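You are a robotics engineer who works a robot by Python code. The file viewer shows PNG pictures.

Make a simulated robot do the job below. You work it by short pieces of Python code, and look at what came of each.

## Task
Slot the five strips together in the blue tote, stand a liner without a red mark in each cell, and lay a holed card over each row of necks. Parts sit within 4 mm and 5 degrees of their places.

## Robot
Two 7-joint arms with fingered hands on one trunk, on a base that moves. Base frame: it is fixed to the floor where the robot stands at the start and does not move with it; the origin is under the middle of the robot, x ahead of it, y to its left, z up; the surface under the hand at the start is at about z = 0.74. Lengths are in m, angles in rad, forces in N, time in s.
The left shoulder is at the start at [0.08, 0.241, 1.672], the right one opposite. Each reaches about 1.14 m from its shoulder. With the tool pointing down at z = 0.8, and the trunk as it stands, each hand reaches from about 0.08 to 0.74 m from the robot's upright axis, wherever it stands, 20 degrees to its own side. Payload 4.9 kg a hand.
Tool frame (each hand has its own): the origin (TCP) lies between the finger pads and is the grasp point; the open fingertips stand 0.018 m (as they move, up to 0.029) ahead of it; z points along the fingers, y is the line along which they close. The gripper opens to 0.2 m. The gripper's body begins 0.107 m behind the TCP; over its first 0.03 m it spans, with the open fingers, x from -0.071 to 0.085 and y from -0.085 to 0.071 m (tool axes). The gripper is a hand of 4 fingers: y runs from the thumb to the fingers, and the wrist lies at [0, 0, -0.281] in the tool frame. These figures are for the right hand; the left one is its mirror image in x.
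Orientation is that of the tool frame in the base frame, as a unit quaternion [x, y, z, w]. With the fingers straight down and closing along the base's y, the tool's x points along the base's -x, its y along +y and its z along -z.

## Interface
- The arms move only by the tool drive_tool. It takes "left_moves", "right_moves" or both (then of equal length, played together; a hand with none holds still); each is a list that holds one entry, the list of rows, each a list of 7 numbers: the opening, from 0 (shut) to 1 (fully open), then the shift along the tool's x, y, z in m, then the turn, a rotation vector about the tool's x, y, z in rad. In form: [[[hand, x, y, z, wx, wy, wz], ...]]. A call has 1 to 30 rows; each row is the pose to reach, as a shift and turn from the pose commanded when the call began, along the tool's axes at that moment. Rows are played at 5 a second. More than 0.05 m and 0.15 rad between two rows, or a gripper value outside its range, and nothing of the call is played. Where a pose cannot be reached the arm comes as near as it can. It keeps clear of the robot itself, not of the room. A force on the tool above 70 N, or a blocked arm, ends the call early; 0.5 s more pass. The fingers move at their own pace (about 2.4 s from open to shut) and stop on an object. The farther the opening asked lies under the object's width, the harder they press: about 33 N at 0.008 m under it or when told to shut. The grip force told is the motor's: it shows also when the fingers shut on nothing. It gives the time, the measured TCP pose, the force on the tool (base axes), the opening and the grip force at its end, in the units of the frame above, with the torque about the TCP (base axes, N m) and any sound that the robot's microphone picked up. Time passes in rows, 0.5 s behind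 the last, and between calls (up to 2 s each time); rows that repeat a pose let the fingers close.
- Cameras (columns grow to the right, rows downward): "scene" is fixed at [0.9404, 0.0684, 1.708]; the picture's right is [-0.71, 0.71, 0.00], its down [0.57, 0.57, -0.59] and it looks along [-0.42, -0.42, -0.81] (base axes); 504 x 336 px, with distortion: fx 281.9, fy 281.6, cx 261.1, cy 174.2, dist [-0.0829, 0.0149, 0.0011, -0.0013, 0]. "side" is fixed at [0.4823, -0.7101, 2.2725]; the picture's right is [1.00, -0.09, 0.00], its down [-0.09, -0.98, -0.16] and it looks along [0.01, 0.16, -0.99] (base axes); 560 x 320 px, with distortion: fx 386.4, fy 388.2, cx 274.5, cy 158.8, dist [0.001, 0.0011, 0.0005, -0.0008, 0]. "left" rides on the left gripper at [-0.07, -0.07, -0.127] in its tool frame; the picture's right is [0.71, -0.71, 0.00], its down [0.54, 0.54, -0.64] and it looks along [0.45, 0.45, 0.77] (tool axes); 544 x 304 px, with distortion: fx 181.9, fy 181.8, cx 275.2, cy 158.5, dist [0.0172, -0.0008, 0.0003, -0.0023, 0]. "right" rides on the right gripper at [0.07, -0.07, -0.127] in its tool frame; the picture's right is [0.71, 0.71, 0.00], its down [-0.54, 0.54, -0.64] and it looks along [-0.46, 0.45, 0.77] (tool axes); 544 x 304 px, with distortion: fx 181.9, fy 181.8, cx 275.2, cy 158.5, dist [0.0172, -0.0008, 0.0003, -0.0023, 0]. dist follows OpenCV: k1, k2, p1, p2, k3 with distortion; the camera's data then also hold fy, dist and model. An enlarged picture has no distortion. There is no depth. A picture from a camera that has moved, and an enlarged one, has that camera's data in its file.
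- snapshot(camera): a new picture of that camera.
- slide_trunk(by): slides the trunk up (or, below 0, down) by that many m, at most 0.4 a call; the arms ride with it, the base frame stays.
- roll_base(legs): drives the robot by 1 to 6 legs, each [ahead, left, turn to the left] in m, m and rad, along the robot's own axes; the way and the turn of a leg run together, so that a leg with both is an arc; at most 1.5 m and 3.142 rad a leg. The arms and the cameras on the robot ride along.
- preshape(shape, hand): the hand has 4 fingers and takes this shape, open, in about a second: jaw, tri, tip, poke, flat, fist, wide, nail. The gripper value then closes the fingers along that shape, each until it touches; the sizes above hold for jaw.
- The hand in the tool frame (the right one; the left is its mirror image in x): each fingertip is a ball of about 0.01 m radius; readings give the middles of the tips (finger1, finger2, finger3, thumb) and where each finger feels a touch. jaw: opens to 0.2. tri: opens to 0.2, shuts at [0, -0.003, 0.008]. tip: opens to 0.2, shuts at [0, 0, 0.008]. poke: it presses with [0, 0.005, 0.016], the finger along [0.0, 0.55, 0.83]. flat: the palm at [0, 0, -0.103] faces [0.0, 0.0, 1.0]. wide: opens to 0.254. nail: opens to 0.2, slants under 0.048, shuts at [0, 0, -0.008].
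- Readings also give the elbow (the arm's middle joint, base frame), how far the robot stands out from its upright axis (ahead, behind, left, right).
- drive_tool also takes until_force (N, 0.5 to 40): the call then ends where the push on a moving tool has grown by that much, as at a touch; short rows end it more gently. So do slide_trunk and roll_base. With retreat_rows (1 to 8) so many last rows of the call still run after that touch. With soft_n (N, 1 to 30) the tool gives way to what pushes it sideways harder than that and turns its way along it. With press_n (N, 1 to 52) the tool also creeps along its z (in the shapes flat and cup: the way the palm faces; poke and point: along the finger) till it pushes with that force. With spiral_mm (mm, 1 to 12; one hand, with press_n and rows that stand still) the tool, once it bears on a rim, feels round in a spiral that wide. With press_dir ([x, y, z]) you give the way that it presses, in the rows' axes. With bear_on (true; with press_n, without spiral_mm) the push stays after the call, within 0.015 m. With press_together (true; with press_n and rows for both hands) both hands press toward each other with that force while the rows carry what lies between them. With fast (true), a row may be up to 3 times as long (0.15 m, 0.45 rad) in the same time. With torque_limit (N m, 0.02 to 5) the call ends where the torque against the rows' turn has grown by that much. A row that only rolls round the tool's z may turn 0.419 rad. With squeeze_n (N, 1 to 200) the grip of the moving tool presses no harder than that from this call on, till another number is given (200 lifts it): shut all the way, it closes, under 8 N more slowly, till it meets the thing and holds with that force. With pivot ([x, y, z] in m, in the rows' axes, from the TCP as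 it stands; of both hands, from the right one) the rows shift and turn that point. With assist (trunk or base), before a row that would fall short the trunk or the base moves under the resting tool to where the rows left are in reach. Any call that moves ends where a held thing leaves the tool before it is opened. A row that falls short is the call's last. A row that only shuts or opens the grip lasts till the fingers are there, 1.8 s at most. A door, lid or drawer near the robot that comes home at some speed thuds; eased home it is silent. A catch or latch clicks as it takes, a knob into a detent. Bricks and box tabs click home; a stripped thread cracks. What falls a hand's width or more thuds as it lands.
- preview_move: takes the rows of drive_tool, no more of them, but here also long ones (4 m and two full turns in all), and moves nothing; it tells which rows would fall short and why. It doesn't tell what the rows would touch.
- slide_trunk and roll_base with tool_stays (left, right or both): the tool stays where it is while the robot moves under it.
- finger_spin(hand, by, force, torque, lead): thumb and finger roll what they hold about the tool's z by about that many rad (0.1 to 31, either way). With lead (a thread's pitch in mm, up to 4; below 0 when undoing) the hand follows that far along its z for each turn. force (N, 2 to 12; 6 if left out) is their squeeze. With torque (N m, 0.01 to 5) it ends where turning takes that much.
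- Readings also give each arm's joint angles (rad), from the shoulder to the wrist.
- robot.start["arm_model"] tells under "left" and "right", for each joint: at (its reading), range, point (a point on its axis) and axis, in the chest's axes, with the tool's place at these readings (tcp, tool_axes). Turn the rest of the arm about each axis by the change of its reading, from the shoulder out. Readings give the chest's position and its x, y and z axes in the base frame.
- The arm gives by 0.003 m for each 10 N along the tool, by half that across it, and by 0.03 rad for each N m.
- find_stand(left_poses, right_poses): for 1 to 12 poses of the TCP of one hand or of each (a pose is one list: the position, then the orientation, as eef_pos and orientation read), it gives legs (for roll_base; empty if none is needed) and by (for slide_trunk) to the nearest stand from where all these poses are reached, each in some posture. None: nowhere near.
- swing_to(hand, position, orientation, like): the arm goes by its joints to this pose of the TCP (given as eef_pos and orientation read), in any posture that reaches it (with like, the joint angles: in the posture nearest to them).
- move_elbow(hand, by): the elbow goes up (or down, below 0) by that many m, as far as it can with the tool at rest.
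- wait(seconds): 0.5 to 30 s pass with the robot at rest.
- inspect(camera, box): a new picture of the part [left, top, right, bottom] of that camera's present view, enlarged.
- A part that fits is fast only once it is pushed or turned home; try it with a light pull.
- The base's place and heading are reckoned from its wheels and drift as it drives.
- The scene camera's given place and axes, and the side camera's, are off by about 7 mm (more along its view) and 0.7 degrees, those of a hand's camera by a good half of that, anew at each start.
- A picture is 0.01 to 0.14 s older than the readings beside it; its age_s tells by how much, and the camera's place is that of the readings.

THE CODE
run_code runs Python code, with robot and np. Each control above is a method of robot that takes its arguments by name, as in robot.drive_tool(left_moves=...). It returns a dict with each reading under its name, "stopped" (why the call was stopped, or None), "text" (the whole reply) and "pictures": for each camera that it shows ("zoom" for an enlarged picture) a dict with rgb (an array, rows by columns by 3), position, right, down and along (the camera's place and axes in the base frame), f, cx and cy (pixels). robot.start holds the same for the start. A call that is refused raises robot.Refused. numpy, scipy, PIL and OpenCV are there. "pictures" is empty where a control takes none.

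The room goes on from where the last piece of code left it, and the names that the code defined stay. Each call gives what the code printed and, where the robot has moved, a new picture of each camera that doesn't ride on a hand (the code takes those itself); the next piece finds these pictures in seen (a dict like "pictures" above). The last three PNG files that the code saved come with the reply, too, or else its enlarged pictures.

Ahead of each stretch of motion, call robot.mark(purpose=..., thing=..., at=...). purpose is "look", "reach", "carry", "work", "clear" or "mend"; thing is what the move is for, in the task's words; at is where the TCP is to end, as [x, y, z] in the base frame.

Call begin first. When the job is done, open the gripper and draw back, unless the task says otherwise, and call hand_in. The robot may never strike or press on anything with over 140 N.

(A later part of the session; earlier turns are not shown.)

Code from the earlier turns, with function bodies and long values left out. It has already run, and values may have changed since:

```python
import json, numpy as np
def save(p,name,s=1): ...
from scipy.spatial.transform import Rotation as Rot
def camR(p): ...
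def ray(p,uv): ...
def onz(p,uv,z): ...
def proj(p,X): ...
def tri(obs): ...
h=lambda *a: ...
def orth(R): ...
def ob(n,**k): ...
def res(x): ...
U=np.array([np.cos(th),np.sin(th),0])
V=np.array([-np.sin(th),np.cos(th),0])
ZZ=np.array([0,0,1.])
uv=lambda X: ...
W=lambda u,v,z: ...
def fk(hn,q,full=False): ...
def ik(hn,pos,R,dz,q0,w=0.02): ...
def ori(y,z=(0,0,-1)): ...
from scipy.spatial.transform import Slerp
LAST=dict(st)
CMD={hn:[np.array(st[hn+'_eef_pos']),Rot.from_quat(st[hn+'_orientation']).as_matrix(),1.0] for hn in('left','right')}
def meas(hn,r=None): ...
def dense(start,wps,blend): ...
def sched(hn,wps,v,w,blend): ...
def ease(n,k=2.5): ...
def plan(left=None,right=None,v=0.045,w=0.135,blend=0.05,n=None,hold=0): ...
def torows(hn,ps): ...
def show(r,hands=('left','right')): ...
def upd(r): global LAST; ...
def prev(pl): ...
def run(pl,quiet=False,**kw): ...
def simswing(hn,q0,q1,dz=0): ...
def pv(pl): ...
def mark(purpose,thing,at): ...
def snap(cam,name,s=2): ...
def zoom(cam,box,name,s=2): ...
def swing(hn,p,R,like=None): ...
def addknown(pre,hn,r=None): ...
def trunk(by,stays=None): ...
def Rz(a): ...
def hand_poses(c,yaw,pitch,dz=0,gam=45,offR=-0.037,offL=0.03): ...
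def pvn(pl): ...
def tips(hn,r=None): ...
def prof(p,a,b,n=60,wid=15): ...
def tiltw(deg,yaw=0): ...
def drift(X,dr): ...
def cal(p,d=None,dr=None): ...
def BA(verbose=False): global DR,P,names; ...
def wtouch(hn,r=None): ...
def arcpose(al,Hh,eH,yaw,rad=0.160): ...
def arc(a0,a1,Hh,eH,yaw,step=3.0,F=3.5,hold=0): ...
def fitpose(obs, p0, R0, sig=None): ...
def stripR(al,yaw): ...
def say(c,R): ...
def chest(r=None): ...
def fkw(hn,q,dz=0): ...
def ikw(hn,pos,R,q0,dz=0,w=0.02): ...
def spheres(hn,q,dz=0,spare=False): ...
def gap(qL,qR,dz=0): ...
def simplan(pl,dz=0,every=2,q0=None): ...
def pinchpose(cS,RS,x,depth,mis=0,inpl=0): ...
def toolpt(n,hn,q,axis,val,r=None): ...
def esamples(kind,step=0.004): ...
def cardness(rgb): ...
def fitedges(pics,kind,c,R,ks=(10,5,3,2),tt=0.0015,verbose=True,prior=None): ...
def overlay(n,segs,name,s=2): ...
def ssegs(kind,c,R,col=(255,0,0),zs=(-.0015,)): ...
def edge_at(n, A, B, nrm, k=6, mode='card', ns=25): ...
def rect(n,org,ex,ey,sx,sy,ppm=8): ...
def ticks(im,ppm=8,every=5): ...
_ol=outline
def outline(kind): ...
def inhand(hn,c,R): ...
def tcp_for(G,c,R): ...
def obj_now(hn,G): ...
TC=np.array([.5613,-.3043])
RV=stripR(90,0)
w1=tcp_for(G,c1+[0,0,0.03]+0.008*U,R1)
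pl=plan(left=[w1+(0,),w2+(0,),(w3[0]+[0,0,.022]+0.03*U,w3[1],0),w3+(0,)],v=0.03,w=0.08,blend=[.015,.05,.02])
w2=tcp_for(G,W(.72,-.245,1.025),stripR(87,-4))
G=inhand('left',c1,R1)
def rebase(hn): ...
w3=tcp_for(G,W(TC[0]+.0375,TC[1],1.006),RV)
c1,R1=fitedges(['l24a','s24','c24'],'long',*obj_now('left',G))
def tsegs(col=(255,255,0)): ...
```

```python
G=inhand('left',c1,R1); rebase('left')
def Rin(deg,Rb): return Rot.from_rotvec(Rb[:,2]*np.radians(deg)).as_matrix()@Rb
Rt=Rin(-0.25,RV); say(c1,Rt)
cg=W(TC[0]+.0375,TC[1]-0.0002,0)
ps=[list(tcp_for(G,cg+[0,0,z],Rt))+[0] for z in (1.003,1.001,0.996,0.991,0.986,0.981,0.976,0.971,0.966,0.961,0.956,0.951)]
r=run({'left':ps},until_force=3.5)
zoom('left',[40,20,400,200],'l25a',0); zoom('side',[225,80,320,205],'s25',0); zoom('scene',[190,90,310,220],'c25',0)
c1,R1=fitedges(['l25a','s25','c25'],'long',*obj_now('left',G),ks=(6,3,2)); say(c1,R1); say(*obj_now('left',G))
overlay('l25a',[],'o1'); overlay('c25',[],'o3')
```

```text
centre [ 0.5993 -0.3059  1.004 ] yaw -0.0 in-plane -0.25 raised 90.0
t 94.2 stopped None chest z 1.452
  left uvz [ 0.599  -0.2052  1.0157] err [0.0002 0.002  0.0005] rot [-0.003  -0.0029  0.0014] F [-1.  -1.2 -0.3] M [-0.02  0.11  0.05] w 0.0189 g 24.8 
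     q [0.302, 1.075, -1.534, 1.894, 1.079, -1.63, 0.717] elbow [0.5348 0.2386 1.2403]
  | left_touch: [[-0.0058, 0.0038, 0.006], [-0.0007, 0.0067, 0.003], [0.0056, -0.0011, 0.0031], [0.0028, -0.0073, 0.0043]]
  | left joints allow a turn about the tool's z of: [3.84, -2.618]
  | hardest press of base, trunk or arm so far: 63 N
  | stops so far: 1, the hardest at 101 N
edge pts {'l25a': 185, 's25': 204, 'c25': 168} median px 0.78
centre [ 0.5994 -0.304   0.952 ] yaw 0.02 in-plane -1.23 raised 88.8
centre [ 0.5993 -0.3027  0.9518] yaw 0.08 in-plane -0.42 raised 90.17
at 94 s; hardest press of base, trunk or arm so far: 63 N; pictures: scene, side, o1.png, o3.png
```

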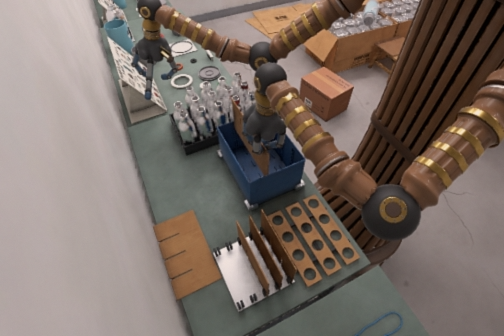

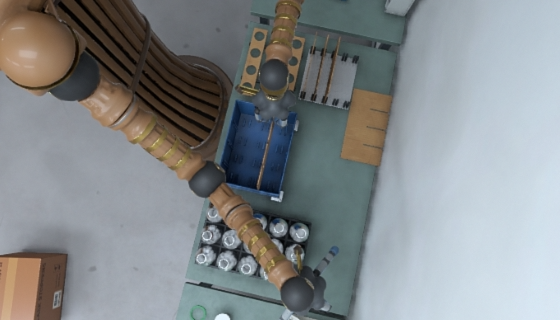

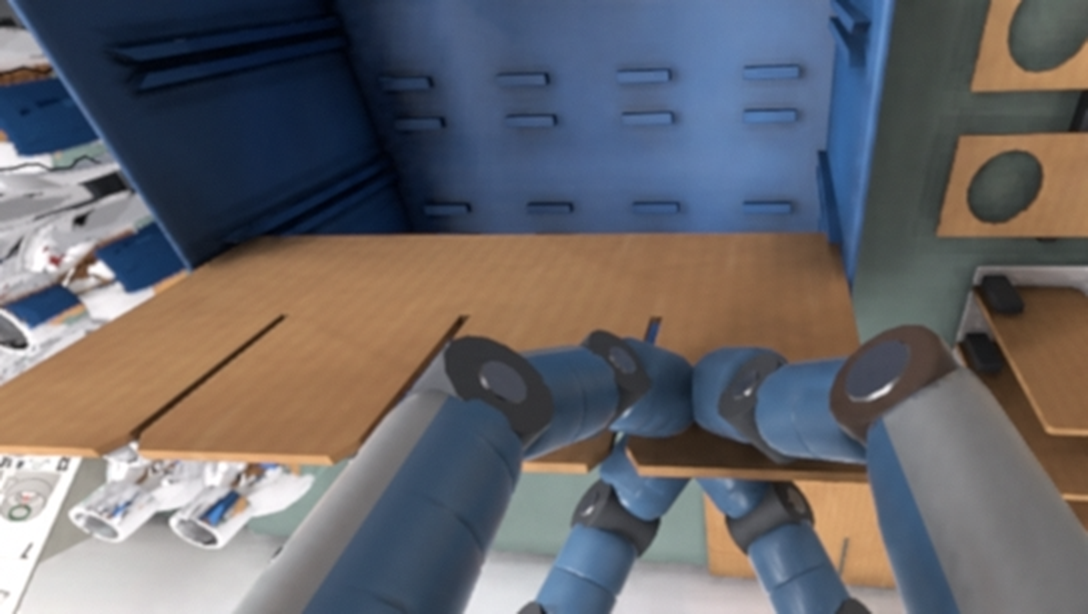

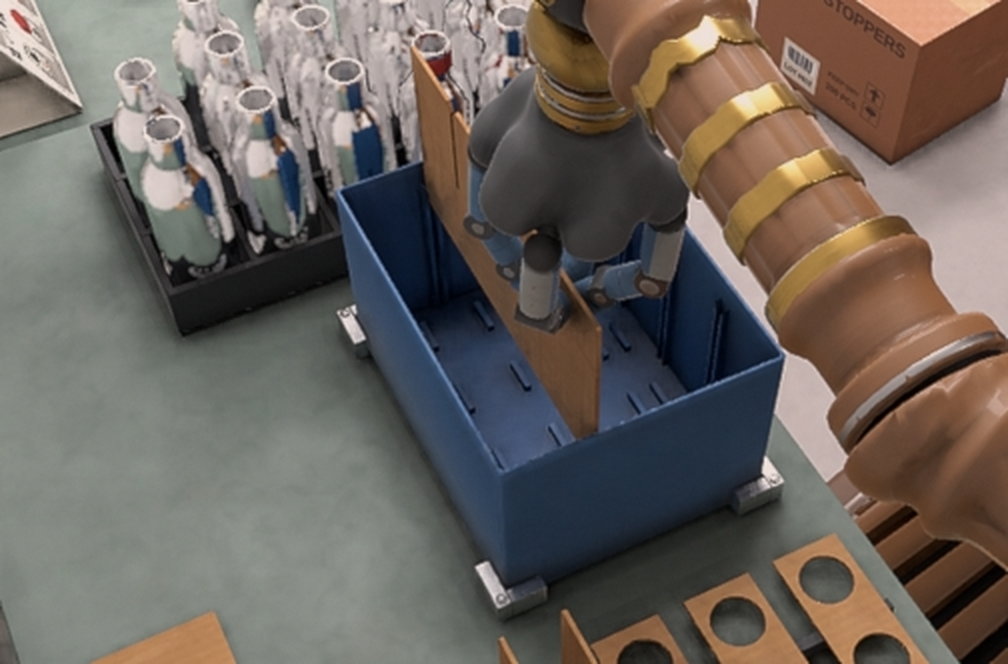

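```python
zoom('left',[80,60,190,125],'a'); zoom('left',[290,50,380,125],'b'); zoom('scene',[230,105,262,140],'c')
```

```text
at 94 s; hardest press of base, trunk or arm so far: 63 N; pictures: a.png, b.png, c.png
```

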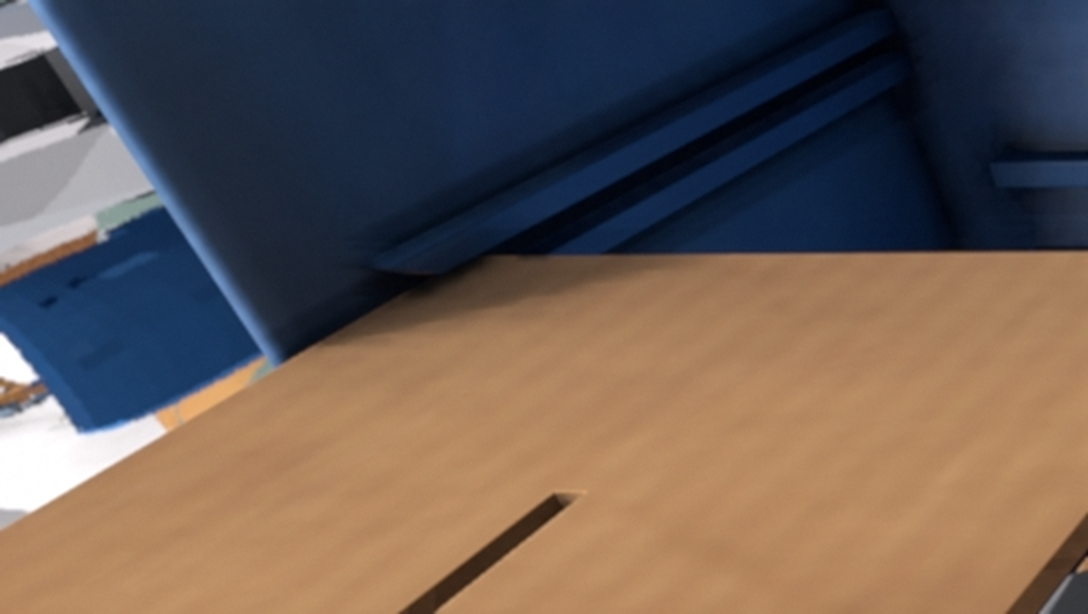

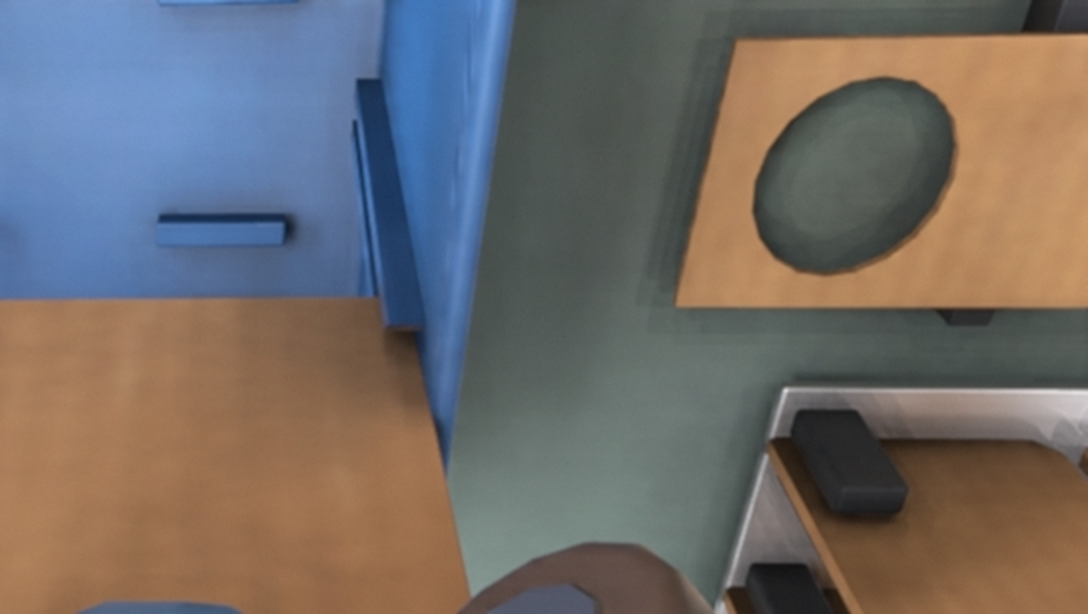

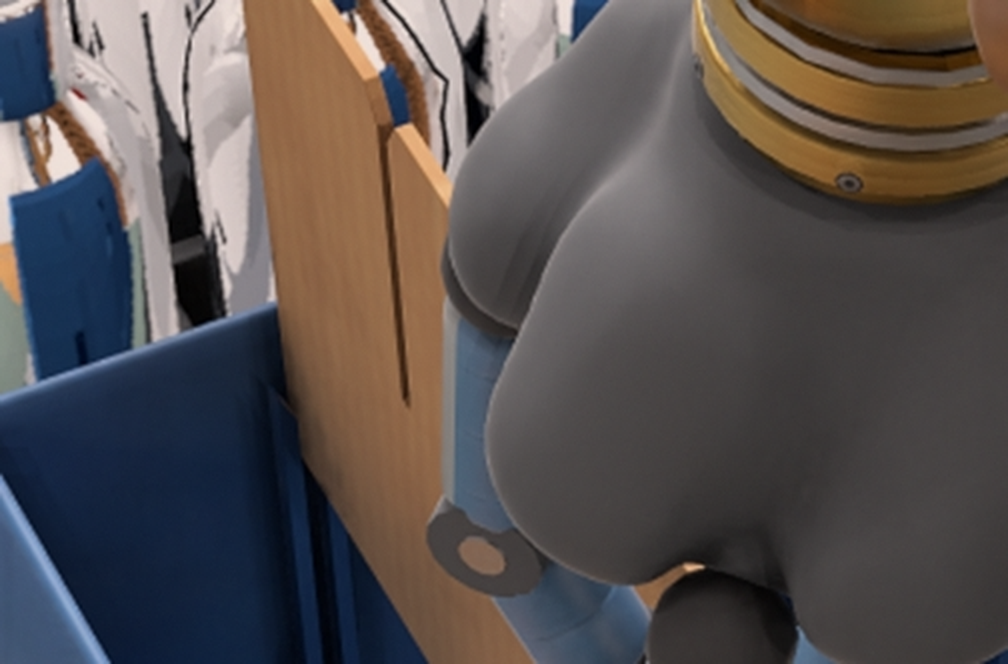

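```python
G2=inhand('left',c1,R1); G=((G[0]+G2[0])/2,Slerp([0,1],Rot.from_matrix([G[1],G2[1]]))(.6).as_matrix()); rebase('left')
cg=W(TC[0]+.0372,TC[1],0)
r=run(plan(left=[tcp_for(G,cg+[0,0,.925],RV)+(0,),tcp_for(G,cg+[0,0,.838],RV)+(0,)],v=0.016,blend=.01))
if not r['stopped'] and np.linalg.norm(r['left_ft_force'])<5:
    r=run({'left':[list(tcp_for(G,cg+[0,0,z],RV))+[0] for z in (.833,.829,.826,.824,.822,.820,.818,.816)]},until_force=4)
zoom('left',[0,20,400,200],'l26a'); zoom('side',[225,80,320,205],'s26',0); zoom('scene',[190,90,310,220],'c26')
c1,R1=fitedges(['l26a','s26','c26'],'long',*obj_now('left',G),ks=(6,3,2)); say(c1,R1); say(*obj_now('left',G))
```

```text
t 96.7 stopped None chest z 1.4526
  left uvz [ 0.5989 -0.2085  0.9038] err [ 0.0014 -0.0013  0.0005] rot [-0.0008  0.0016  0.001 ] F [-0.8  0.4 -1.2] M [0.04 0.08 0.05] w 0.0189 g 24.5 
     q [0.304, 0.974, -1.67, 1.765, 0.934, -1.489, 0.663] elbow [0.5087 0.2306 1.1946]
  | left_touch: [[-0.0057, 0.0027, 0.0054], [-0.0007, 0.0072, 0.0037], [0.0062, -0.0011, 0.0027], [0.0025, -0.0072, 0.0037]]
  | left joints allow a turn about the tool's z of: [4.014, -2.793]
  | hardest press of base, trunk or arm so far: 63 N
  | stops so far: 1, the hardest at 101 N
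t 98.5 stopped stopped in row 6 (left hand): the force on the tool changed by as much as was asked; the commanded pose now lies on the row's line, as far along as the tool got chest z 1.4521
  left uvz [ 0.598  -0.2088  0.8905] err [0. 0. 0.] rot [0. 0. 0.] F [-2.  -0.3  0.7] M [-0.01  0.07  0.02] w 0.0197 g 24.4 
     q [0.304, 0.967, -1.689, 1.744, 0.925, -1.461, 0.658] elbow [0.5085 0.2306 1.1954]
  | left_touch: [[-0.0061, 0.0027, 0.0062], [-0.0011, 0.0064, 0.0034], [0.0057, -0.0009, 0.0026], [0.0029, -0.0068, 0.0038]]
  | left joints allow a turn about the tool's z of: [4.014, -2.793]
  | hardest press of base, trunk or arm so far: 63 N
  | stops so far: 1, the hardest at 101 N
  | stopped in row 6 (left hand): the force on the tool changed by as much as was asked; the commanded pose now lies on the row's line, as far along as the tool got
edge pts {'l26a': 63, 's26': 109, 'c26': 55} median px 0.55
centre [ 0.5956 -0.304   0.8235] yaw -0.07 in-plane -0.0 raised 88.2
centre [ 0.5987 -0.3061  0.8253] yaw -0.16 in-plane -0.04 raised 89.92
at 98 s; hardest press of base, trunk or arm so far: 63 N; pictures: scene, side, l26a.png, c26.png
```

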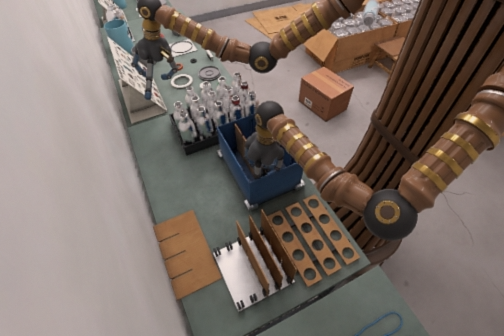

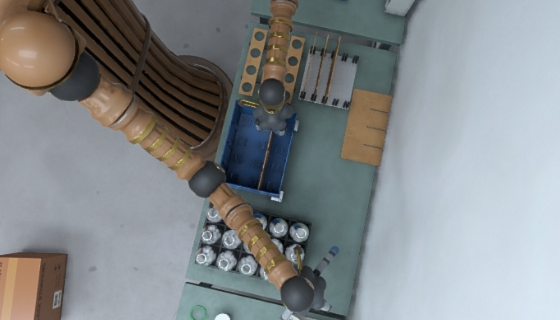

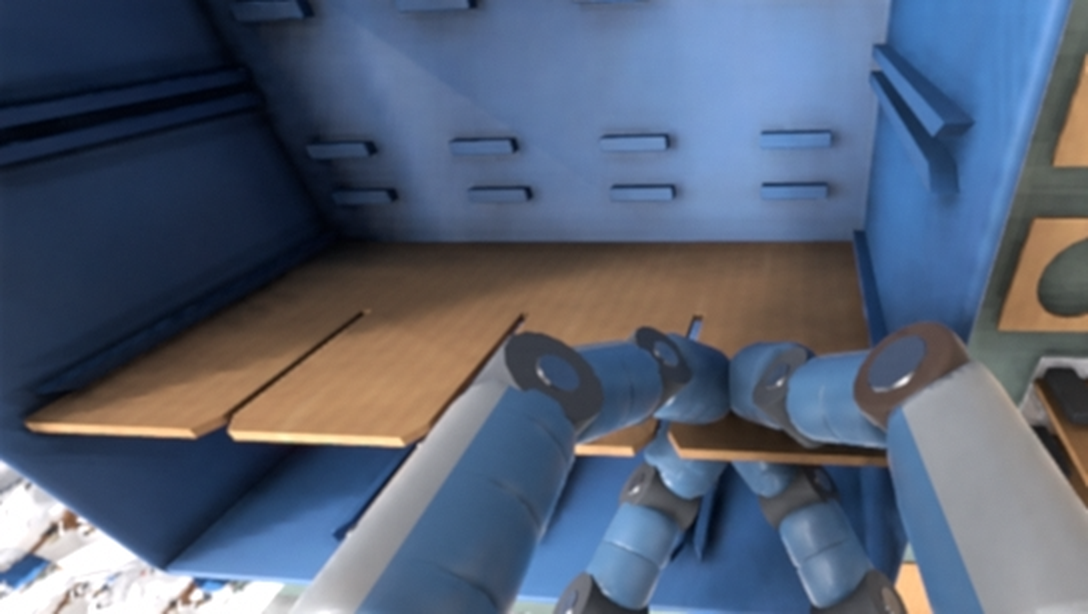

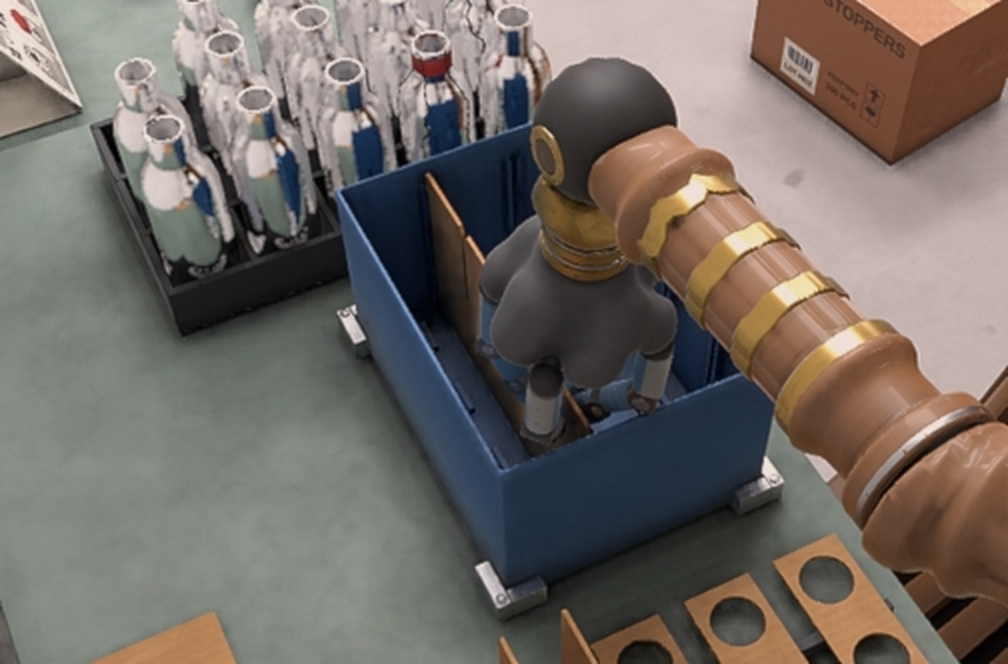

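```python
ob('l26a',R23=(338,151),R33=(362,197),R22=(482,147),R32=(498,194),R21=(633,143),R31=(642,192),R20=(796,139),R30=(794,191))
ob('l25a',R23=(404,83),R33=(418,124),R22=(522,79),R32=(530,121),R21=(643,76),R31=(647,118),R20=(772,72),R30=(770,116),R42=(548,207),R41=(655,207),R40=(767,207),c3fr=(936,236),c3nr=(958,135),c3h4=(1005,186),c2fr=(971,91))
ob('l23a',R42=(504,30),R52=(515,66),R41=(601,20),R51=(608,58),R40=(705,12),R50=(708,51),tfl=(747,133),tfr=(226,167),s1r=(952,129),s2r=(938,219))
BA()
mark('clear','first long strip',W(.66,.11,1.10))
rebase('left'); p,R,_=CMD['left']
r=run({'left':[[p,R,0.17]]*2}); tips('left')
rebase('right')
RLw=Rz(np.radians(-4))@Rot.from_rotvec(V*np.radians(8)).as_matrix()@ori(U)@Rz(np.radians(45))
RB=tiltw(-12,0); pB=W(.953,-.135,.865)
pl=plan(left=[(p+[0,0,0.075],R,0.19),(W(.66,.11,1.10),RLw,0.2)],right=[(W(.87,-.46,1.03),tiltw(-12,-12),0.1),(pB,RB,0.01)],blend=.05,v=0.042)
print(len(pl['left']),pvn(pl)); q=simplan(pl)
```

```text
128.07260269236681 698 drift [ 0.0003  0.0003 -0.003 ] [0.0002 0.0002 0.0011]
side [ 0.0136 -0.0034  0.0031 -0.0039 -0.0047 -0.0068] [0.0021 0.0019 0.0008 0.003  0.0032 0.0017]
scene [ 0.008   0.005   0.0079 -0.0061 -0.0066 -0.0096] [0.0017 0.0018 0.0012 0.002  0.0019 0.0012]
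left [-0.0009  0.0044 -0.0056  0.0049  0.001  -0.0019] [0.0014 0.0015 0.0012 0.0008 0.0007 0.0007]
right [ 0.0012 -0.0039  0.0066  0.0006 -0.0004 -0.0004] [0.0014 0.0014 0.0014 0.0008 0.0008 0.0006]
t 100.2 stopped None chest z 1.4516
  left uvz [ 0.5995 -0.2087  0.8903] err [ 0.0014  0.0001 -0.0002] rot [0.0095 0.0038 0.0102] F [ 2.5 -7.4  3.1] M [0.39 0.17 0.16] w 0.0354 g 0.0 
     q [0.295, 0.97, -1.684, 1.737, 0.93, -1.47, 0.665] elbow [0.5109 0.2292 1.1995]
  | left_mean force: [-0.96, -3.18, 1.89]
  | left_touch: [-, -, -, [0.0062, -0.067, -0.0326]]
  | right_mean force: [-0.08, 0.17, 0.0]
  | left joints allow a turn about the tool's z of: [4.014, -2.793]
  | hardest press of base, trunk or arm so far: 63 N
  | stops so far: 1, the hardest at 101 N
   tips [[-0.0268, 0.0003, 0.0079], [0.0002, 0.0256, 0.0087], [0.0254, 0.0006, 0.0075], [-0.0005, -0.0292, 0.0091]] touch [None, None, None, [0.0062, -0.067, -0.0326]]
18 every row is in reach
0  l q=[ 0.29  0.98 -1.67  1.74  0.94 -1.47  0.66] e=0.000 el=[0.52 0.23 1.2 ] r q=[ 0.41  0.77  0.21  1.3  -0.11 -1.85 -0.19] e=0.000 el=[ 0.46 -0.46  1.16] gap 0.177
2  l q=[ 0.3   1.02 -1.63  1.81  0.99 -1.54  0.68] e=0.000 el=[0.53 0.23 1.21] r q=[ 0.33  0.71  0.19  1.39 -0.1  -1.88 -0.16] e=0.000 el=[ 0.46 -0.43  1.14] gap 0.134
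4  l q=[ 0.36  1.06 -1.6   1.87  1.06 -1.6   0.66] e=0.000 el=[0.53 0.26 1.23] r q=[ 0.23  0.67  0.16  1.46 -0.09 -1.91 -0.11] e=0.000 el=[ 0.45 -0.4   1.13] gap 0.133
6  l q=[ 0.46  1.09 -1.59  1.92  1.12 -1.64  0.6 ] e=0.000 el=[0.52 0.3  1.24] r q=[ 0.14  0.65  0.13  1.48 -0.08 -1.92 -0.05] e=0.000 el=[ 0.45 -0.37  1.12] gap 0.142
8  l q=[ 0.54  1.12 -1.58  1.95  1.19 -1.67  0.54] e=0.000 el=[0.52 0.33 1.25] r q=[ 0.05  0.63  0.1   1.45 -0.07 -1.87  0.01] e=0.000 el=[ 0.45 -0.34  1.12] gap 0.148
10  l q=[ 0.62  1.15 -1.56  1.97  1.25 -1.71  0.48] e=0.000 el=[0.51 0.37 1.27] r q=[-0.03  0.63  0.08  1.36 -0.07 -1.78  0.08] e=0.000 el=[ 0.45 -0.31  1.11] gap 0.153
12  l q=[ 0.7   1.18 -1.54  1.97  1.31 -1.75  0.4 ] e=0.000 el=[0.49 0.4  1.28] r q=[-0.11  0.66  0.05  1.23 -0.06 -1.67  0.14] e=0.000 el=[ 0.46 -0.29  1.12] gap 0.158
14  l q=[ 0.77  1.22 -1.51  1.96  1.37 -1.79  0.32] e=0.000 el=[0.48 0.42 1.3 ] r q=[-0.18  0.71  0.03  1.05 -0.06 -1.55  0.19] e=0.000 el=[ 0.47 -0.26  1.14] gap 0.155
16  l q=[ 0.82  1.25 -1.49  1.94  1.41 -1.82  0.26] e=0.000 el=[0.47 0.44 1.31] r q=[-0.24  0.79  0.02  0.83 -0.06 -1.41  0.24] e=0.000 el=[ 0.49 -0.24  1.17] gap 0.153
17  l q=[ 0.82  1.25 -1.49  1.94  1.42 -1.83  0.25] e=0.000 el=[0.47 0.45 1.31] r q=[-0.25  0.81  0.02  0.79 -0.06 -1.39  0.24] e=0.000 el=[ 0.49 -0.23  1.17] gap 0.153
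at 100 s; hardest press of base, trunk or arm so far: 63 N; pictures: scene, side
```

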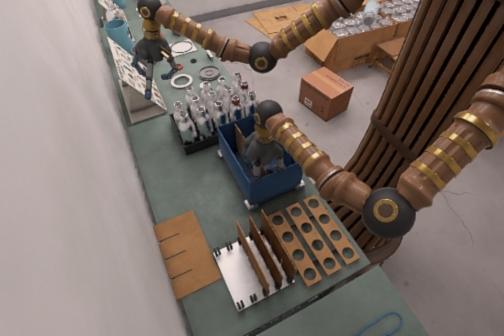

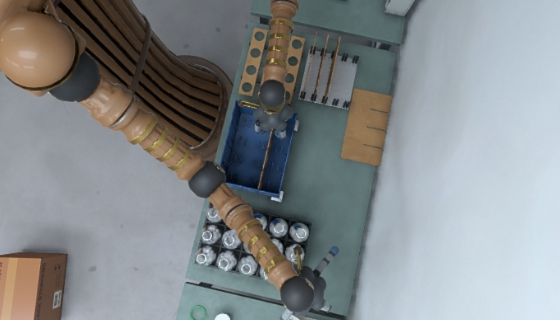

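```python
pl=plan(left=[(p+[0,0,0.075]-0.008*V,R,0.17),(W(.66,.11,1.10),RLw,0.2)],right=[(W(.87,-.46,1.03),tiltw(-12,-12),0.1),(pB,RB,0.01)],blend=.04,v=0.042)
mark('reach','second long strip',W(.953,-.135,.75))
r=run(pl); tips('right')
sh=fkw('right',r['right_joint angles'])[2]; print('shoulder',uv(sh[1]),'wrist',uv(sh[5]))
snap('right','r27'); zoom('side',[215,80,400,205],'s27')
```

```text
t 105.0 stopped None chest z 1.4519
  left uvz [0.6594 0.1108 1.0998] err [-0.0006  0.0008 -0.0002] rot [ 0.0041 -0.0034  0.0093] F [ 0.9 -0.5 -0.7] M [ 0.04 -0.01  0.01] w 0.0398 g 0.1 
     q [0.833, 1.335, -1.555, 1.955, 1.47, -1.74, 0.276] elbow [0.472  0.455  1.3468]
  right uvz [ 0.9535 -0.1335  0.8646] err [ 0.0005  0.0015 -0.0004] rot [0.0007 0.0002 0.0017] F [-0.5 -0.7  0.1] M [0.   0.   0.03] w 0.0 g 33.0 
     q [-0.25, 0.798, 0.012, 0.81, -0.059, -1.4, 0.244] elbow [ 0.4879 -0.2338  1.1676]
  | left joints allow a turn about the tool's z of: [3.142, -2.793]
  | right joints allow a turn about the tool's z of: [2.967, -3.491]
  | hardest press of base, trunk or arm so far: 63 N
  | stops so far: 1, the hardest at 101 N
   tips [[0.1247, -0.0001, 0.0029], [-0.0002, 0.0063, -0.0101], [-0.1205, 0.0, 0.0031], [0.0, -0.0067, -0.0088]] touch None
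shoulder [ 0.1535 -0.3147  1.4528] wrist [ 0.8925 -0.1291  1.1411]
at 105 s; hardest press of base, trunk or arm so far: 63 N; pictures: scene, side, r27.png, s27.png
```

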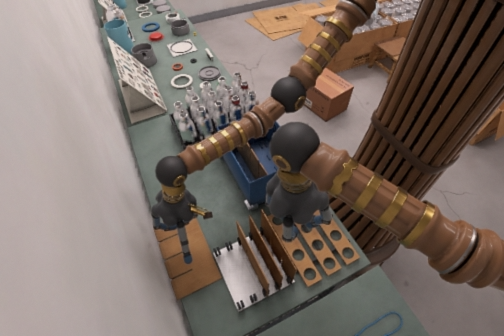

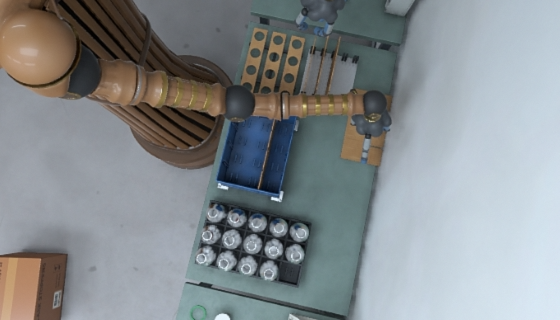

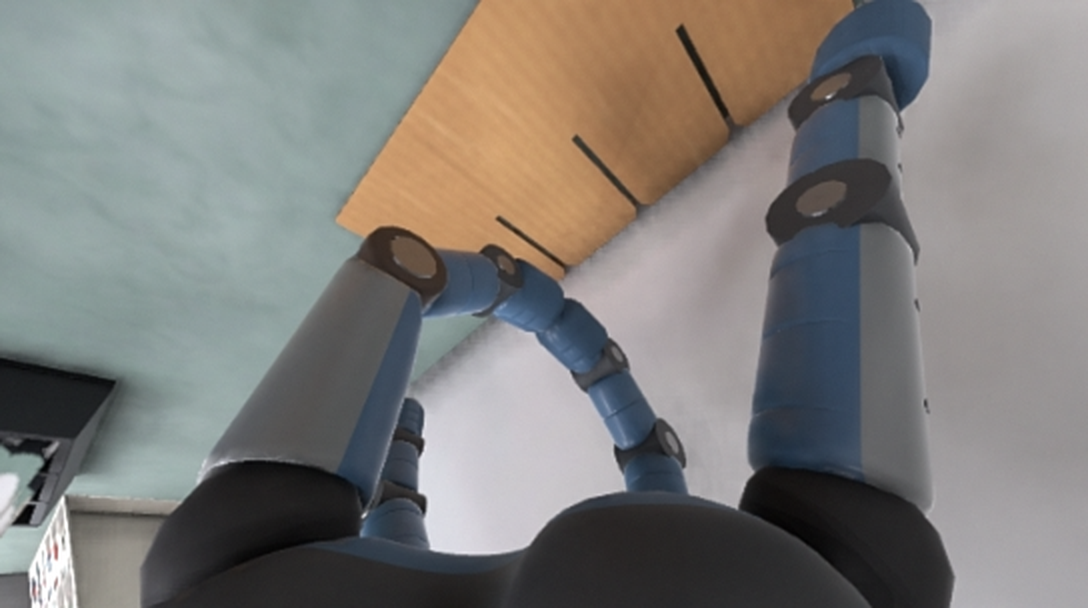

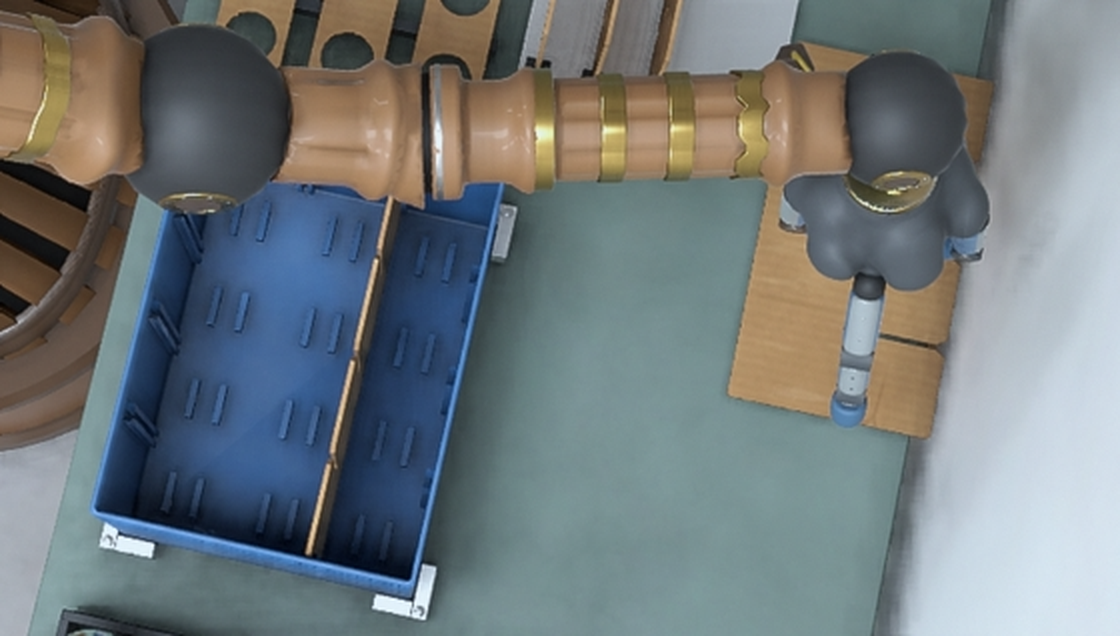

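```python
qn=np.array(LAST['right_joint angles'])
def simsw(hn,q0,q1,dz=0):
    for s in np.linspace(0,1,5):
        p,R,ps=fkw(hn,q0+(q1-q0)*s,dz); print('  ',s,uv(p),'z',uv(R[:,2]).round(2),'el',uv(ps[3]).round(2))
q1,e=ikw('right',W(.945,-.135,.86),RB,[0.1,0.92,-0.9,0.85,0.8,-1.25,0.6],w=0.01); print(q1,e); simsw('right',qn,q1)
for dz in (-0.08,):
    q=q1
    for nm,p_,R_ in [('touch',W(.955,-.135,.745),RB),('drag1',W(.955,-.26,.745),RB),('drag2',W(.78,-.26,.745),RB),('nail',W(.83,-.345,.745),tiltw(5,-4)),('30',W(.796,-.343,.829),tiltw(7,-4)),('50',W(.762,-.342,.872),tiltw(16,-4)),('66',W(.725,-.343,.90),tiltw(23,-4))]:
        q,e=ikw('right',p_,R_,q,dz); print(nm,q.round(2),round(e,3),uv(fkw('right',q,dz)[2][3]).round(2))
```

```text
[ 0.132   0.9318 -1.024   0.8403  0.6453 -1.3027  0.5837] 1.1579095325102547e-05
   0.0 [ 0.9512 -0.1297  0.8666] z [ 0.21 -0.   -0.98] el [ 0.49 -0.23  1.17]
   0.25 [ 0.9703 -0.1147  0.8917] z [ 0.26  0.02 -0.97] el [ 0.5  -0.25  1.18]
   0.5 [ 0.9747 -0.1079  0.899 ] z [ 0.27  0.03 -0.96] el [ 0.51 -0.27  1.19]
   0.75 [ 0.9659 -0.1135  0.8878] z [ 0.26  0.02 -0.97] el [ 0.52 -0.3   1.2 ]
   1.0 [ 0.945 -0.135  0.86 ] z [ 0.21  0.   -0.98] el [ 0.53 -0.33  1.2 ]
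touch [ 0.05  0.96 -1.    0.64  0.67 -1.18  0.53] 0.0 [ 0.53 -0.3   1.13]
drag1 [ 0.29  0.9  -1.02  0.8   0.66 -1.23  0.4 ] 0.0 [ 0.51 -0.38  1.11]
drag2 [ 0.74  0.52 -1.22  1.56  0.39 -1.54  0.51] 0.0 [ 0.35 -0.45  0.99]
nail [ 0.53  0.78 -1.03  1.07  0.68 -1.62  0.39] 0.0 [ 0.46 -0.45  1.07]
30 [ 0.62  0.77 -1.03  1.33  0.71 -1.86  0.47] 0.0 [ 0.44 -0.48  1.07]
50 [ 0.65  0.86 -1.1   1.35  0.91 -2.    0.56] 0.0 [ 0.46 -0.5   1.09]
66 [ 0.73  1.   -1.31  1.39  1.21 -2.    0.69] 0.0 [ 0.46 -0.54  1.14]
at 105 s; hardest press of base, trunk or arm so far: 63 N; pictures: none, as the robot has not moved
```

```python
RB=tiltw(-20,0)
q1,e=ikw('right',W(.925,-.15,.815),RB,[0.3,0.98,-1.35,0.95,0.9,-1.05,0.7],w=0.01); print(q1,e); simsw('right',qn,q1)
q=q1
for nm,p_,R_ in [('touch',W(.955,-.15,.745),RB),('drag1',W(.955,-.275,.745),RB),('drag2',W(.78,-.275,.745),RB),('nail',W(.83,-.345,.745),tiltw(5,-4)),('30',W(.796,-.343,.829),tiltw(7,-4)),('50',W(.762,-.342,.872),tiltw(16,-4)),('66',W(.725,-.343,.90),tiltw(23,-4))]:
    q,e=ikw('right',p_,R_,q); print(nm,q.round(2),round(e,3),uv(fkw('right',q)[2][3]).round(2))
```

```text
[ 0.3238  0.9465 -1.4551  1.0298  0.711  -1.0949  0.8313] 3.081446988102804e-05
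   0.0 [ 0.9512 -0.1297  0.8666] z [ 0.21 -0.   -0.98] el [ 0.49 -0.23  1.17]
   0.25 [ 0.9952 -0.1186  0.9146] z [ 0.35  0.   -0.94] el [ 0.51 -0.26  1.18]
   0.5 [ 1.0046 -0.1085  0.924 ] z [ 0.42  0.02 -0.91] el [ 0.52 -0.3   1.19]
   0.75 [ 0.9814 -0.1141  0.8887] z [ 0.42  0.02 -0.91] el [ 0.52 -0.34  1.19]
   1.0 [ 0.925 -0.15   0.815] z [ 0.34  0.   -0.94] el [ 0.51 -0.39  1.19]
touch [ 0.08  0.95 -1.37  0.56  0.83 -0.85  0.65] 0.001 [ 0.52 -0.3   1.2 ]
drag1 [ 0.35  0.92 -1.41  0.72  0.82 -0.87  0.53] 0.0 [ 0.5  -0.4   1.19]
drag2 [ 0.9   0.75 -1.76  1.47  0.49 -1.12  0.83] 0.0 [ 0.37 -0.52  1.12]
nail [ 0.5   0.91 -1.42  0.82  1.02 -1.31  0.43] 0.001 [ 0.49 -0.45  1.18]
30 [ 0.69  0.94 -1.46  1.18  1.02 -1.52  0.57] 0.0 [ 0.46 -0.51  1.19]
50 [ 0.69  0.97 -1.44  1.22  1.13 -1.7   0.59] 0.0 [ 0.47 -0.52  1.21]
66 [ 0.71  0.98 -1.44  1.27  1.2  -1.84  0.63] 0.0 [ 0.46 -0.53  1.21]
at 105 s; hardest press of base, trunk or arm so far: 63 N; pictures: none, as the robot has not moved
```

```python
mark('reach','second long strip',W(.957,-.145,.75))
r=run(plan(right=[(W(.956,-.145,.768),RB,0.07)],v=0.03,hold=1)); tips('right')
if min(r['right_fingertips'][0][2],r['right_fingertips'][2][2])<-0.008 and not r['stopped']:
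    p=CMD['right'][0]
    r=run({'right':[[p-[0,0,d],RB,0.07] for d in (.005,.010,.014,.017,.020,.023,.026)]},until_force=2.5); wtouch('right'); tips('right')
snap('right','r28')
```

```text
t 106.7 stopped None chest z 1.4519
  right uvz [ 0.9566 -0.1438  0.7668] err [ 0.0006  0.0012 -0.0012] rot [-0.0063  0.0002 -0.0009] F [0.  0.  0.2] M [ 0.04 -0.02  0.01] w 0.0133 g 0.0 
     q [-0.243, 0.728, -0.007, 0.672, -0.098, -1.058, 0.284] elbow [ 0.4679 -0.2401  1.1481]
  | right joints allow a turn about the tool's z of: [2.967, -3.491]
  | hardest press of base, trunk or arm so far: 63 N
  | stops so far: 1, the hardest at 101 N
   tips [[0.1436, -0.0002, -0.0114], [-0.0002, 0.0156, -0.008], [-0.1464, 0.0001, -0.0126], [-0.0002, -0.0167, -0.0078]] touch None
t 108.1 stopped stopped in row 5 (right hand): the force on the tool changed by as much as was asked; the commanded pose now lies on the row's line, as far along as the tool got chest z 1.4519
  right uvz [ 0.9573 -0.1444  0.7544] err [0. 0. 0.] rot [0. 0. 0.] F [-0.4  0.7  0.7] M [ 0.03  0.04 -0.02] w 0.0132 g 0.0 
     q [-0.241, 0.752, -0.007, 0.597, -0.099, -1.009, 0.288] elbow [ 0.4781 -0.2394  1.1534]
  | right_touch: [-, -, -, [0.0001, -0.0466, -0.0061]]
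  | right joints allow a turn about the tool's z of: [2.793, -3.491]
  | hardest press of base, trunk or arm so far: 63 N
  | stops so far: 1, the hardest at 101 N
  | stopped in row 5 (right hand): the force on the tool changed by as much as was asked; the commanded pose now lies on the row's line, as far along as the tool got
   f 3 touch world [ 0.9114 -0.1443  0.7442] rel [-0.0275  0.0003 -0.0118]
   tips [[0.1436, -0.0002, -0.0114], [0.0002, 0.0163, -0.0088], [-0.1464, 0.0001, -0.0126], [-0.0002, -0.0167, -0.0078]] touch [None, None, None, [0.0001, -0.0466, -0.0061]]
at 108 s; hardest press of base, trunk or arm so far: 63 N; pictures: scene, side, r28.png
```

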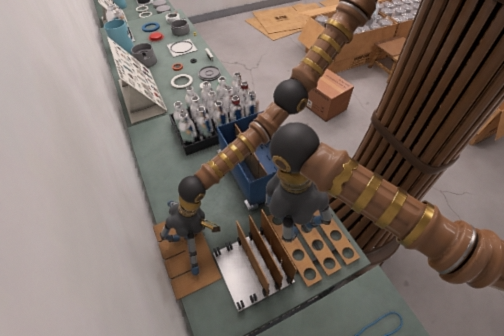

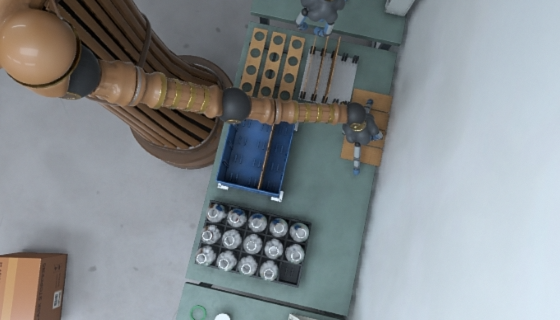

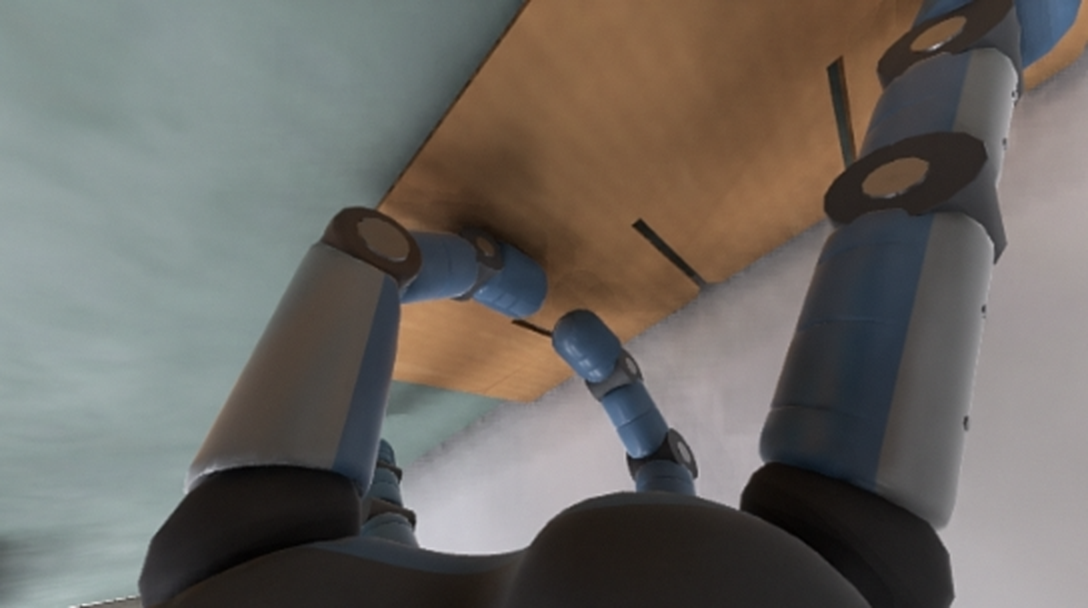

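```python
mark('work','second long strip',W(.955,-.27,.754))
p=CMD['right'][0].copy()
r=run(plan(right=[(p-0.001*V,RB,0.07)],n=1,hold=3),press_n=6,press_dir=[float(x) for x in CMD['right'][1].T@(-ZZ)],quiet=True)
p=CMD['right'][0].copy()
r=run(plan(right=[(p-0.124*V,RB,0.07)],v=0.016),press_n=6,press_dir=[float(x) for x in CMD['right'][1].T@(-ZZ)]); wtouch('right')
snap('right','r29'); zoom('side',[290,85,400,210],'s29')
```

```text
t 111.5 stopped None chest z 1.4514
  right uvz [ 0.9576 -0.2674  0.7541] err [0. 0. 0.] rot [0. 0. 0.] F [-0.5  1.4  6.3] M [ 0.07  0.27 -0.13] w 0.0135 g 0.1 
     q [-0.079, 0.67, 0.023, 0.744, -0.035, -1.065, 0.077] elbow [ 0.458  -0.297   1.1272]
  | right_touch: [-, -, -, [0.0003, -0.0461, -0.0047]]
  | right joints allow a turn about the tool's z of: [3.142, -3.316]
  | hardest press of base, trunk or arm so far: 63 N
  | stops so far: 1, the hardest at 101 N
   f 3 touch world [ 0.9126 -0.2669  0.743 ] rel [-0.0274  0.0002 -0.0126]
at 111 s; hardest press of base, trunk or arm so far: 63 N; pictures: scene, side, r29.png, s29.png
```

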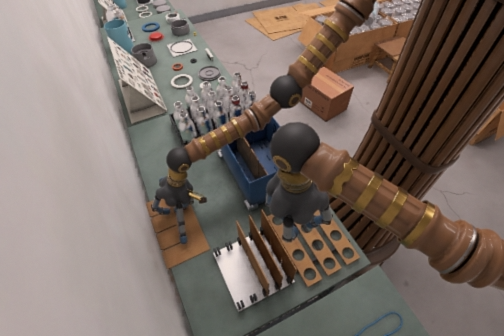

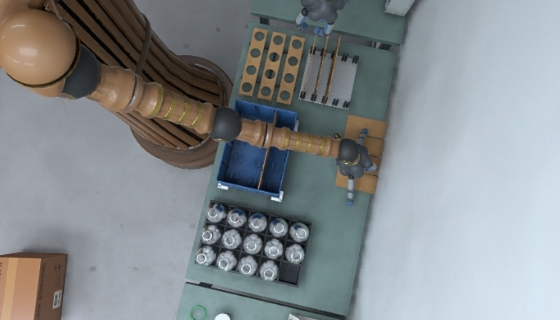

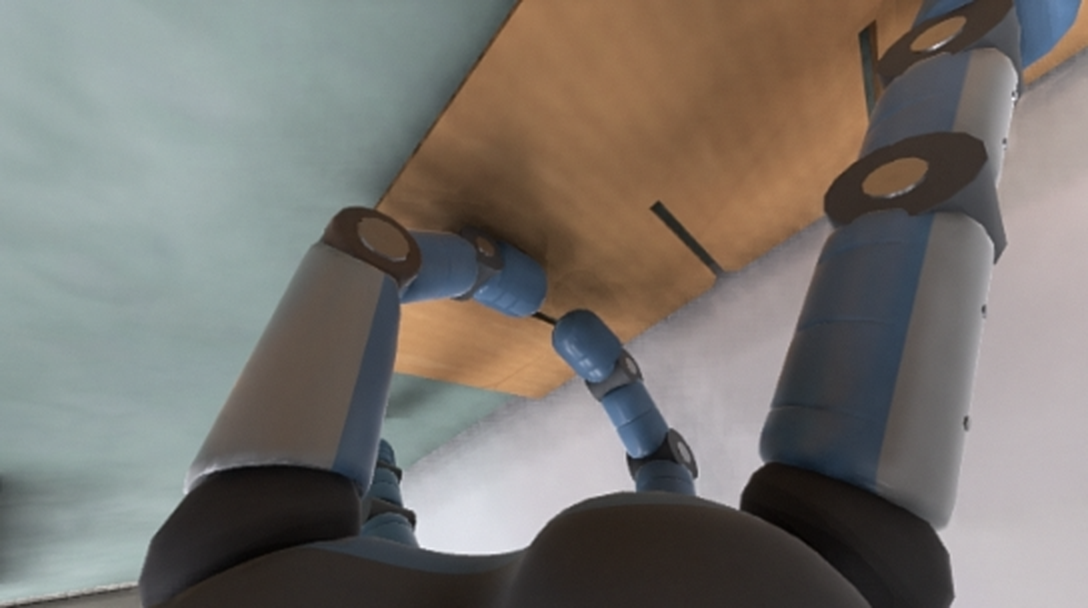

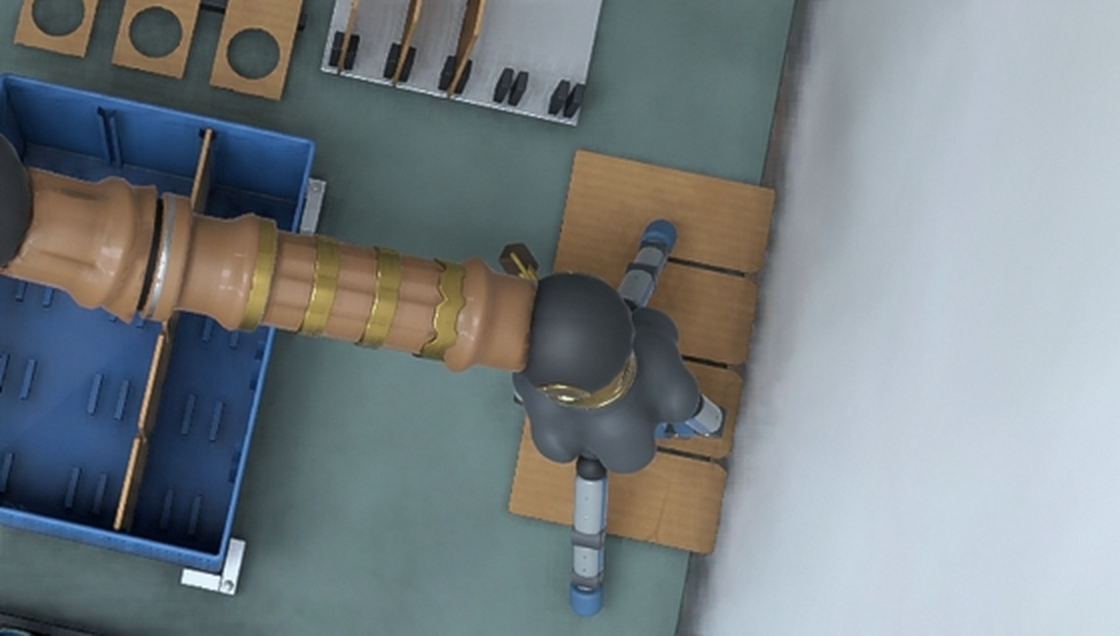

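```python
mark('work','second long strip',W(.785,-.275,.746))
dz=CMD['right'][0][2]-(.7425+.0118)
pl=plan(right=[(W(.87,-.271,.7425+.005+dz),tiltw(-10,0),0.07),(W(.785,-.275,.7425+.003+dz),tiltw(-3,-2),0.07)],v=0.018,blend=.02); print(pvn(pl))
r=run(pl,press_n=6,press_dir=[float(x) for x in CMD['right'][1].T@(-ZZ)]); wtouch('right')
snap('right','r30'); zoom('side',[270,85,400,210],'s30'); zoom('scene',[160,150,270,260],'c30',0)
c1,R1=fitedges(['r30','s30','c30'],'long',W(.79,-.222,.741),stripR(0,-2),ks=(16,10,5,3,2)); say(c1,R1); overlay('s30',ssegs('long',c1,R1),'s30')
```

```text
every row is in reach
t 114.4 stopped None chest z 1.4514
  right uvz [ 0.7839 -0.279   0.7416] err [0. 0. 0.] rot [0. 0. 0.] F [0.4 0.3 2.5] M [0.01 0.06 0.02] w 0.0143 g 0.0 
     q [-0.089, 0.375, 0.031, 1.232, -0.021, -1.546, 0.087] elbow [ 0.3493 -0.3064  1.052 ]
  | right_touch: [-, -, -, [0.0003, -0.0165, 0.0008]]
  | right joints allow a turn about the tool's z of: [3.142, -3.316]
  | hardest press of base, trunk or arm so far: 63 N
  | stops so far: 1, the hardest at 101 N
   f 3 touch world [ 0.7675 -0.2783  0.7398] rel [ 0.0004  0.0006 -0.0103]
edge pts {'r30': 10, 's30': 7, 'c30': 29} median px 0.42
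centre [ 0.7743 -0.2144  0.7471] yaw -0.04 in-plane 3.58 raised 1.53
at 114 s; hardest press of base, trunk or arm so far: 63 N; pictures: scene, side, r30.png, s30.png
```

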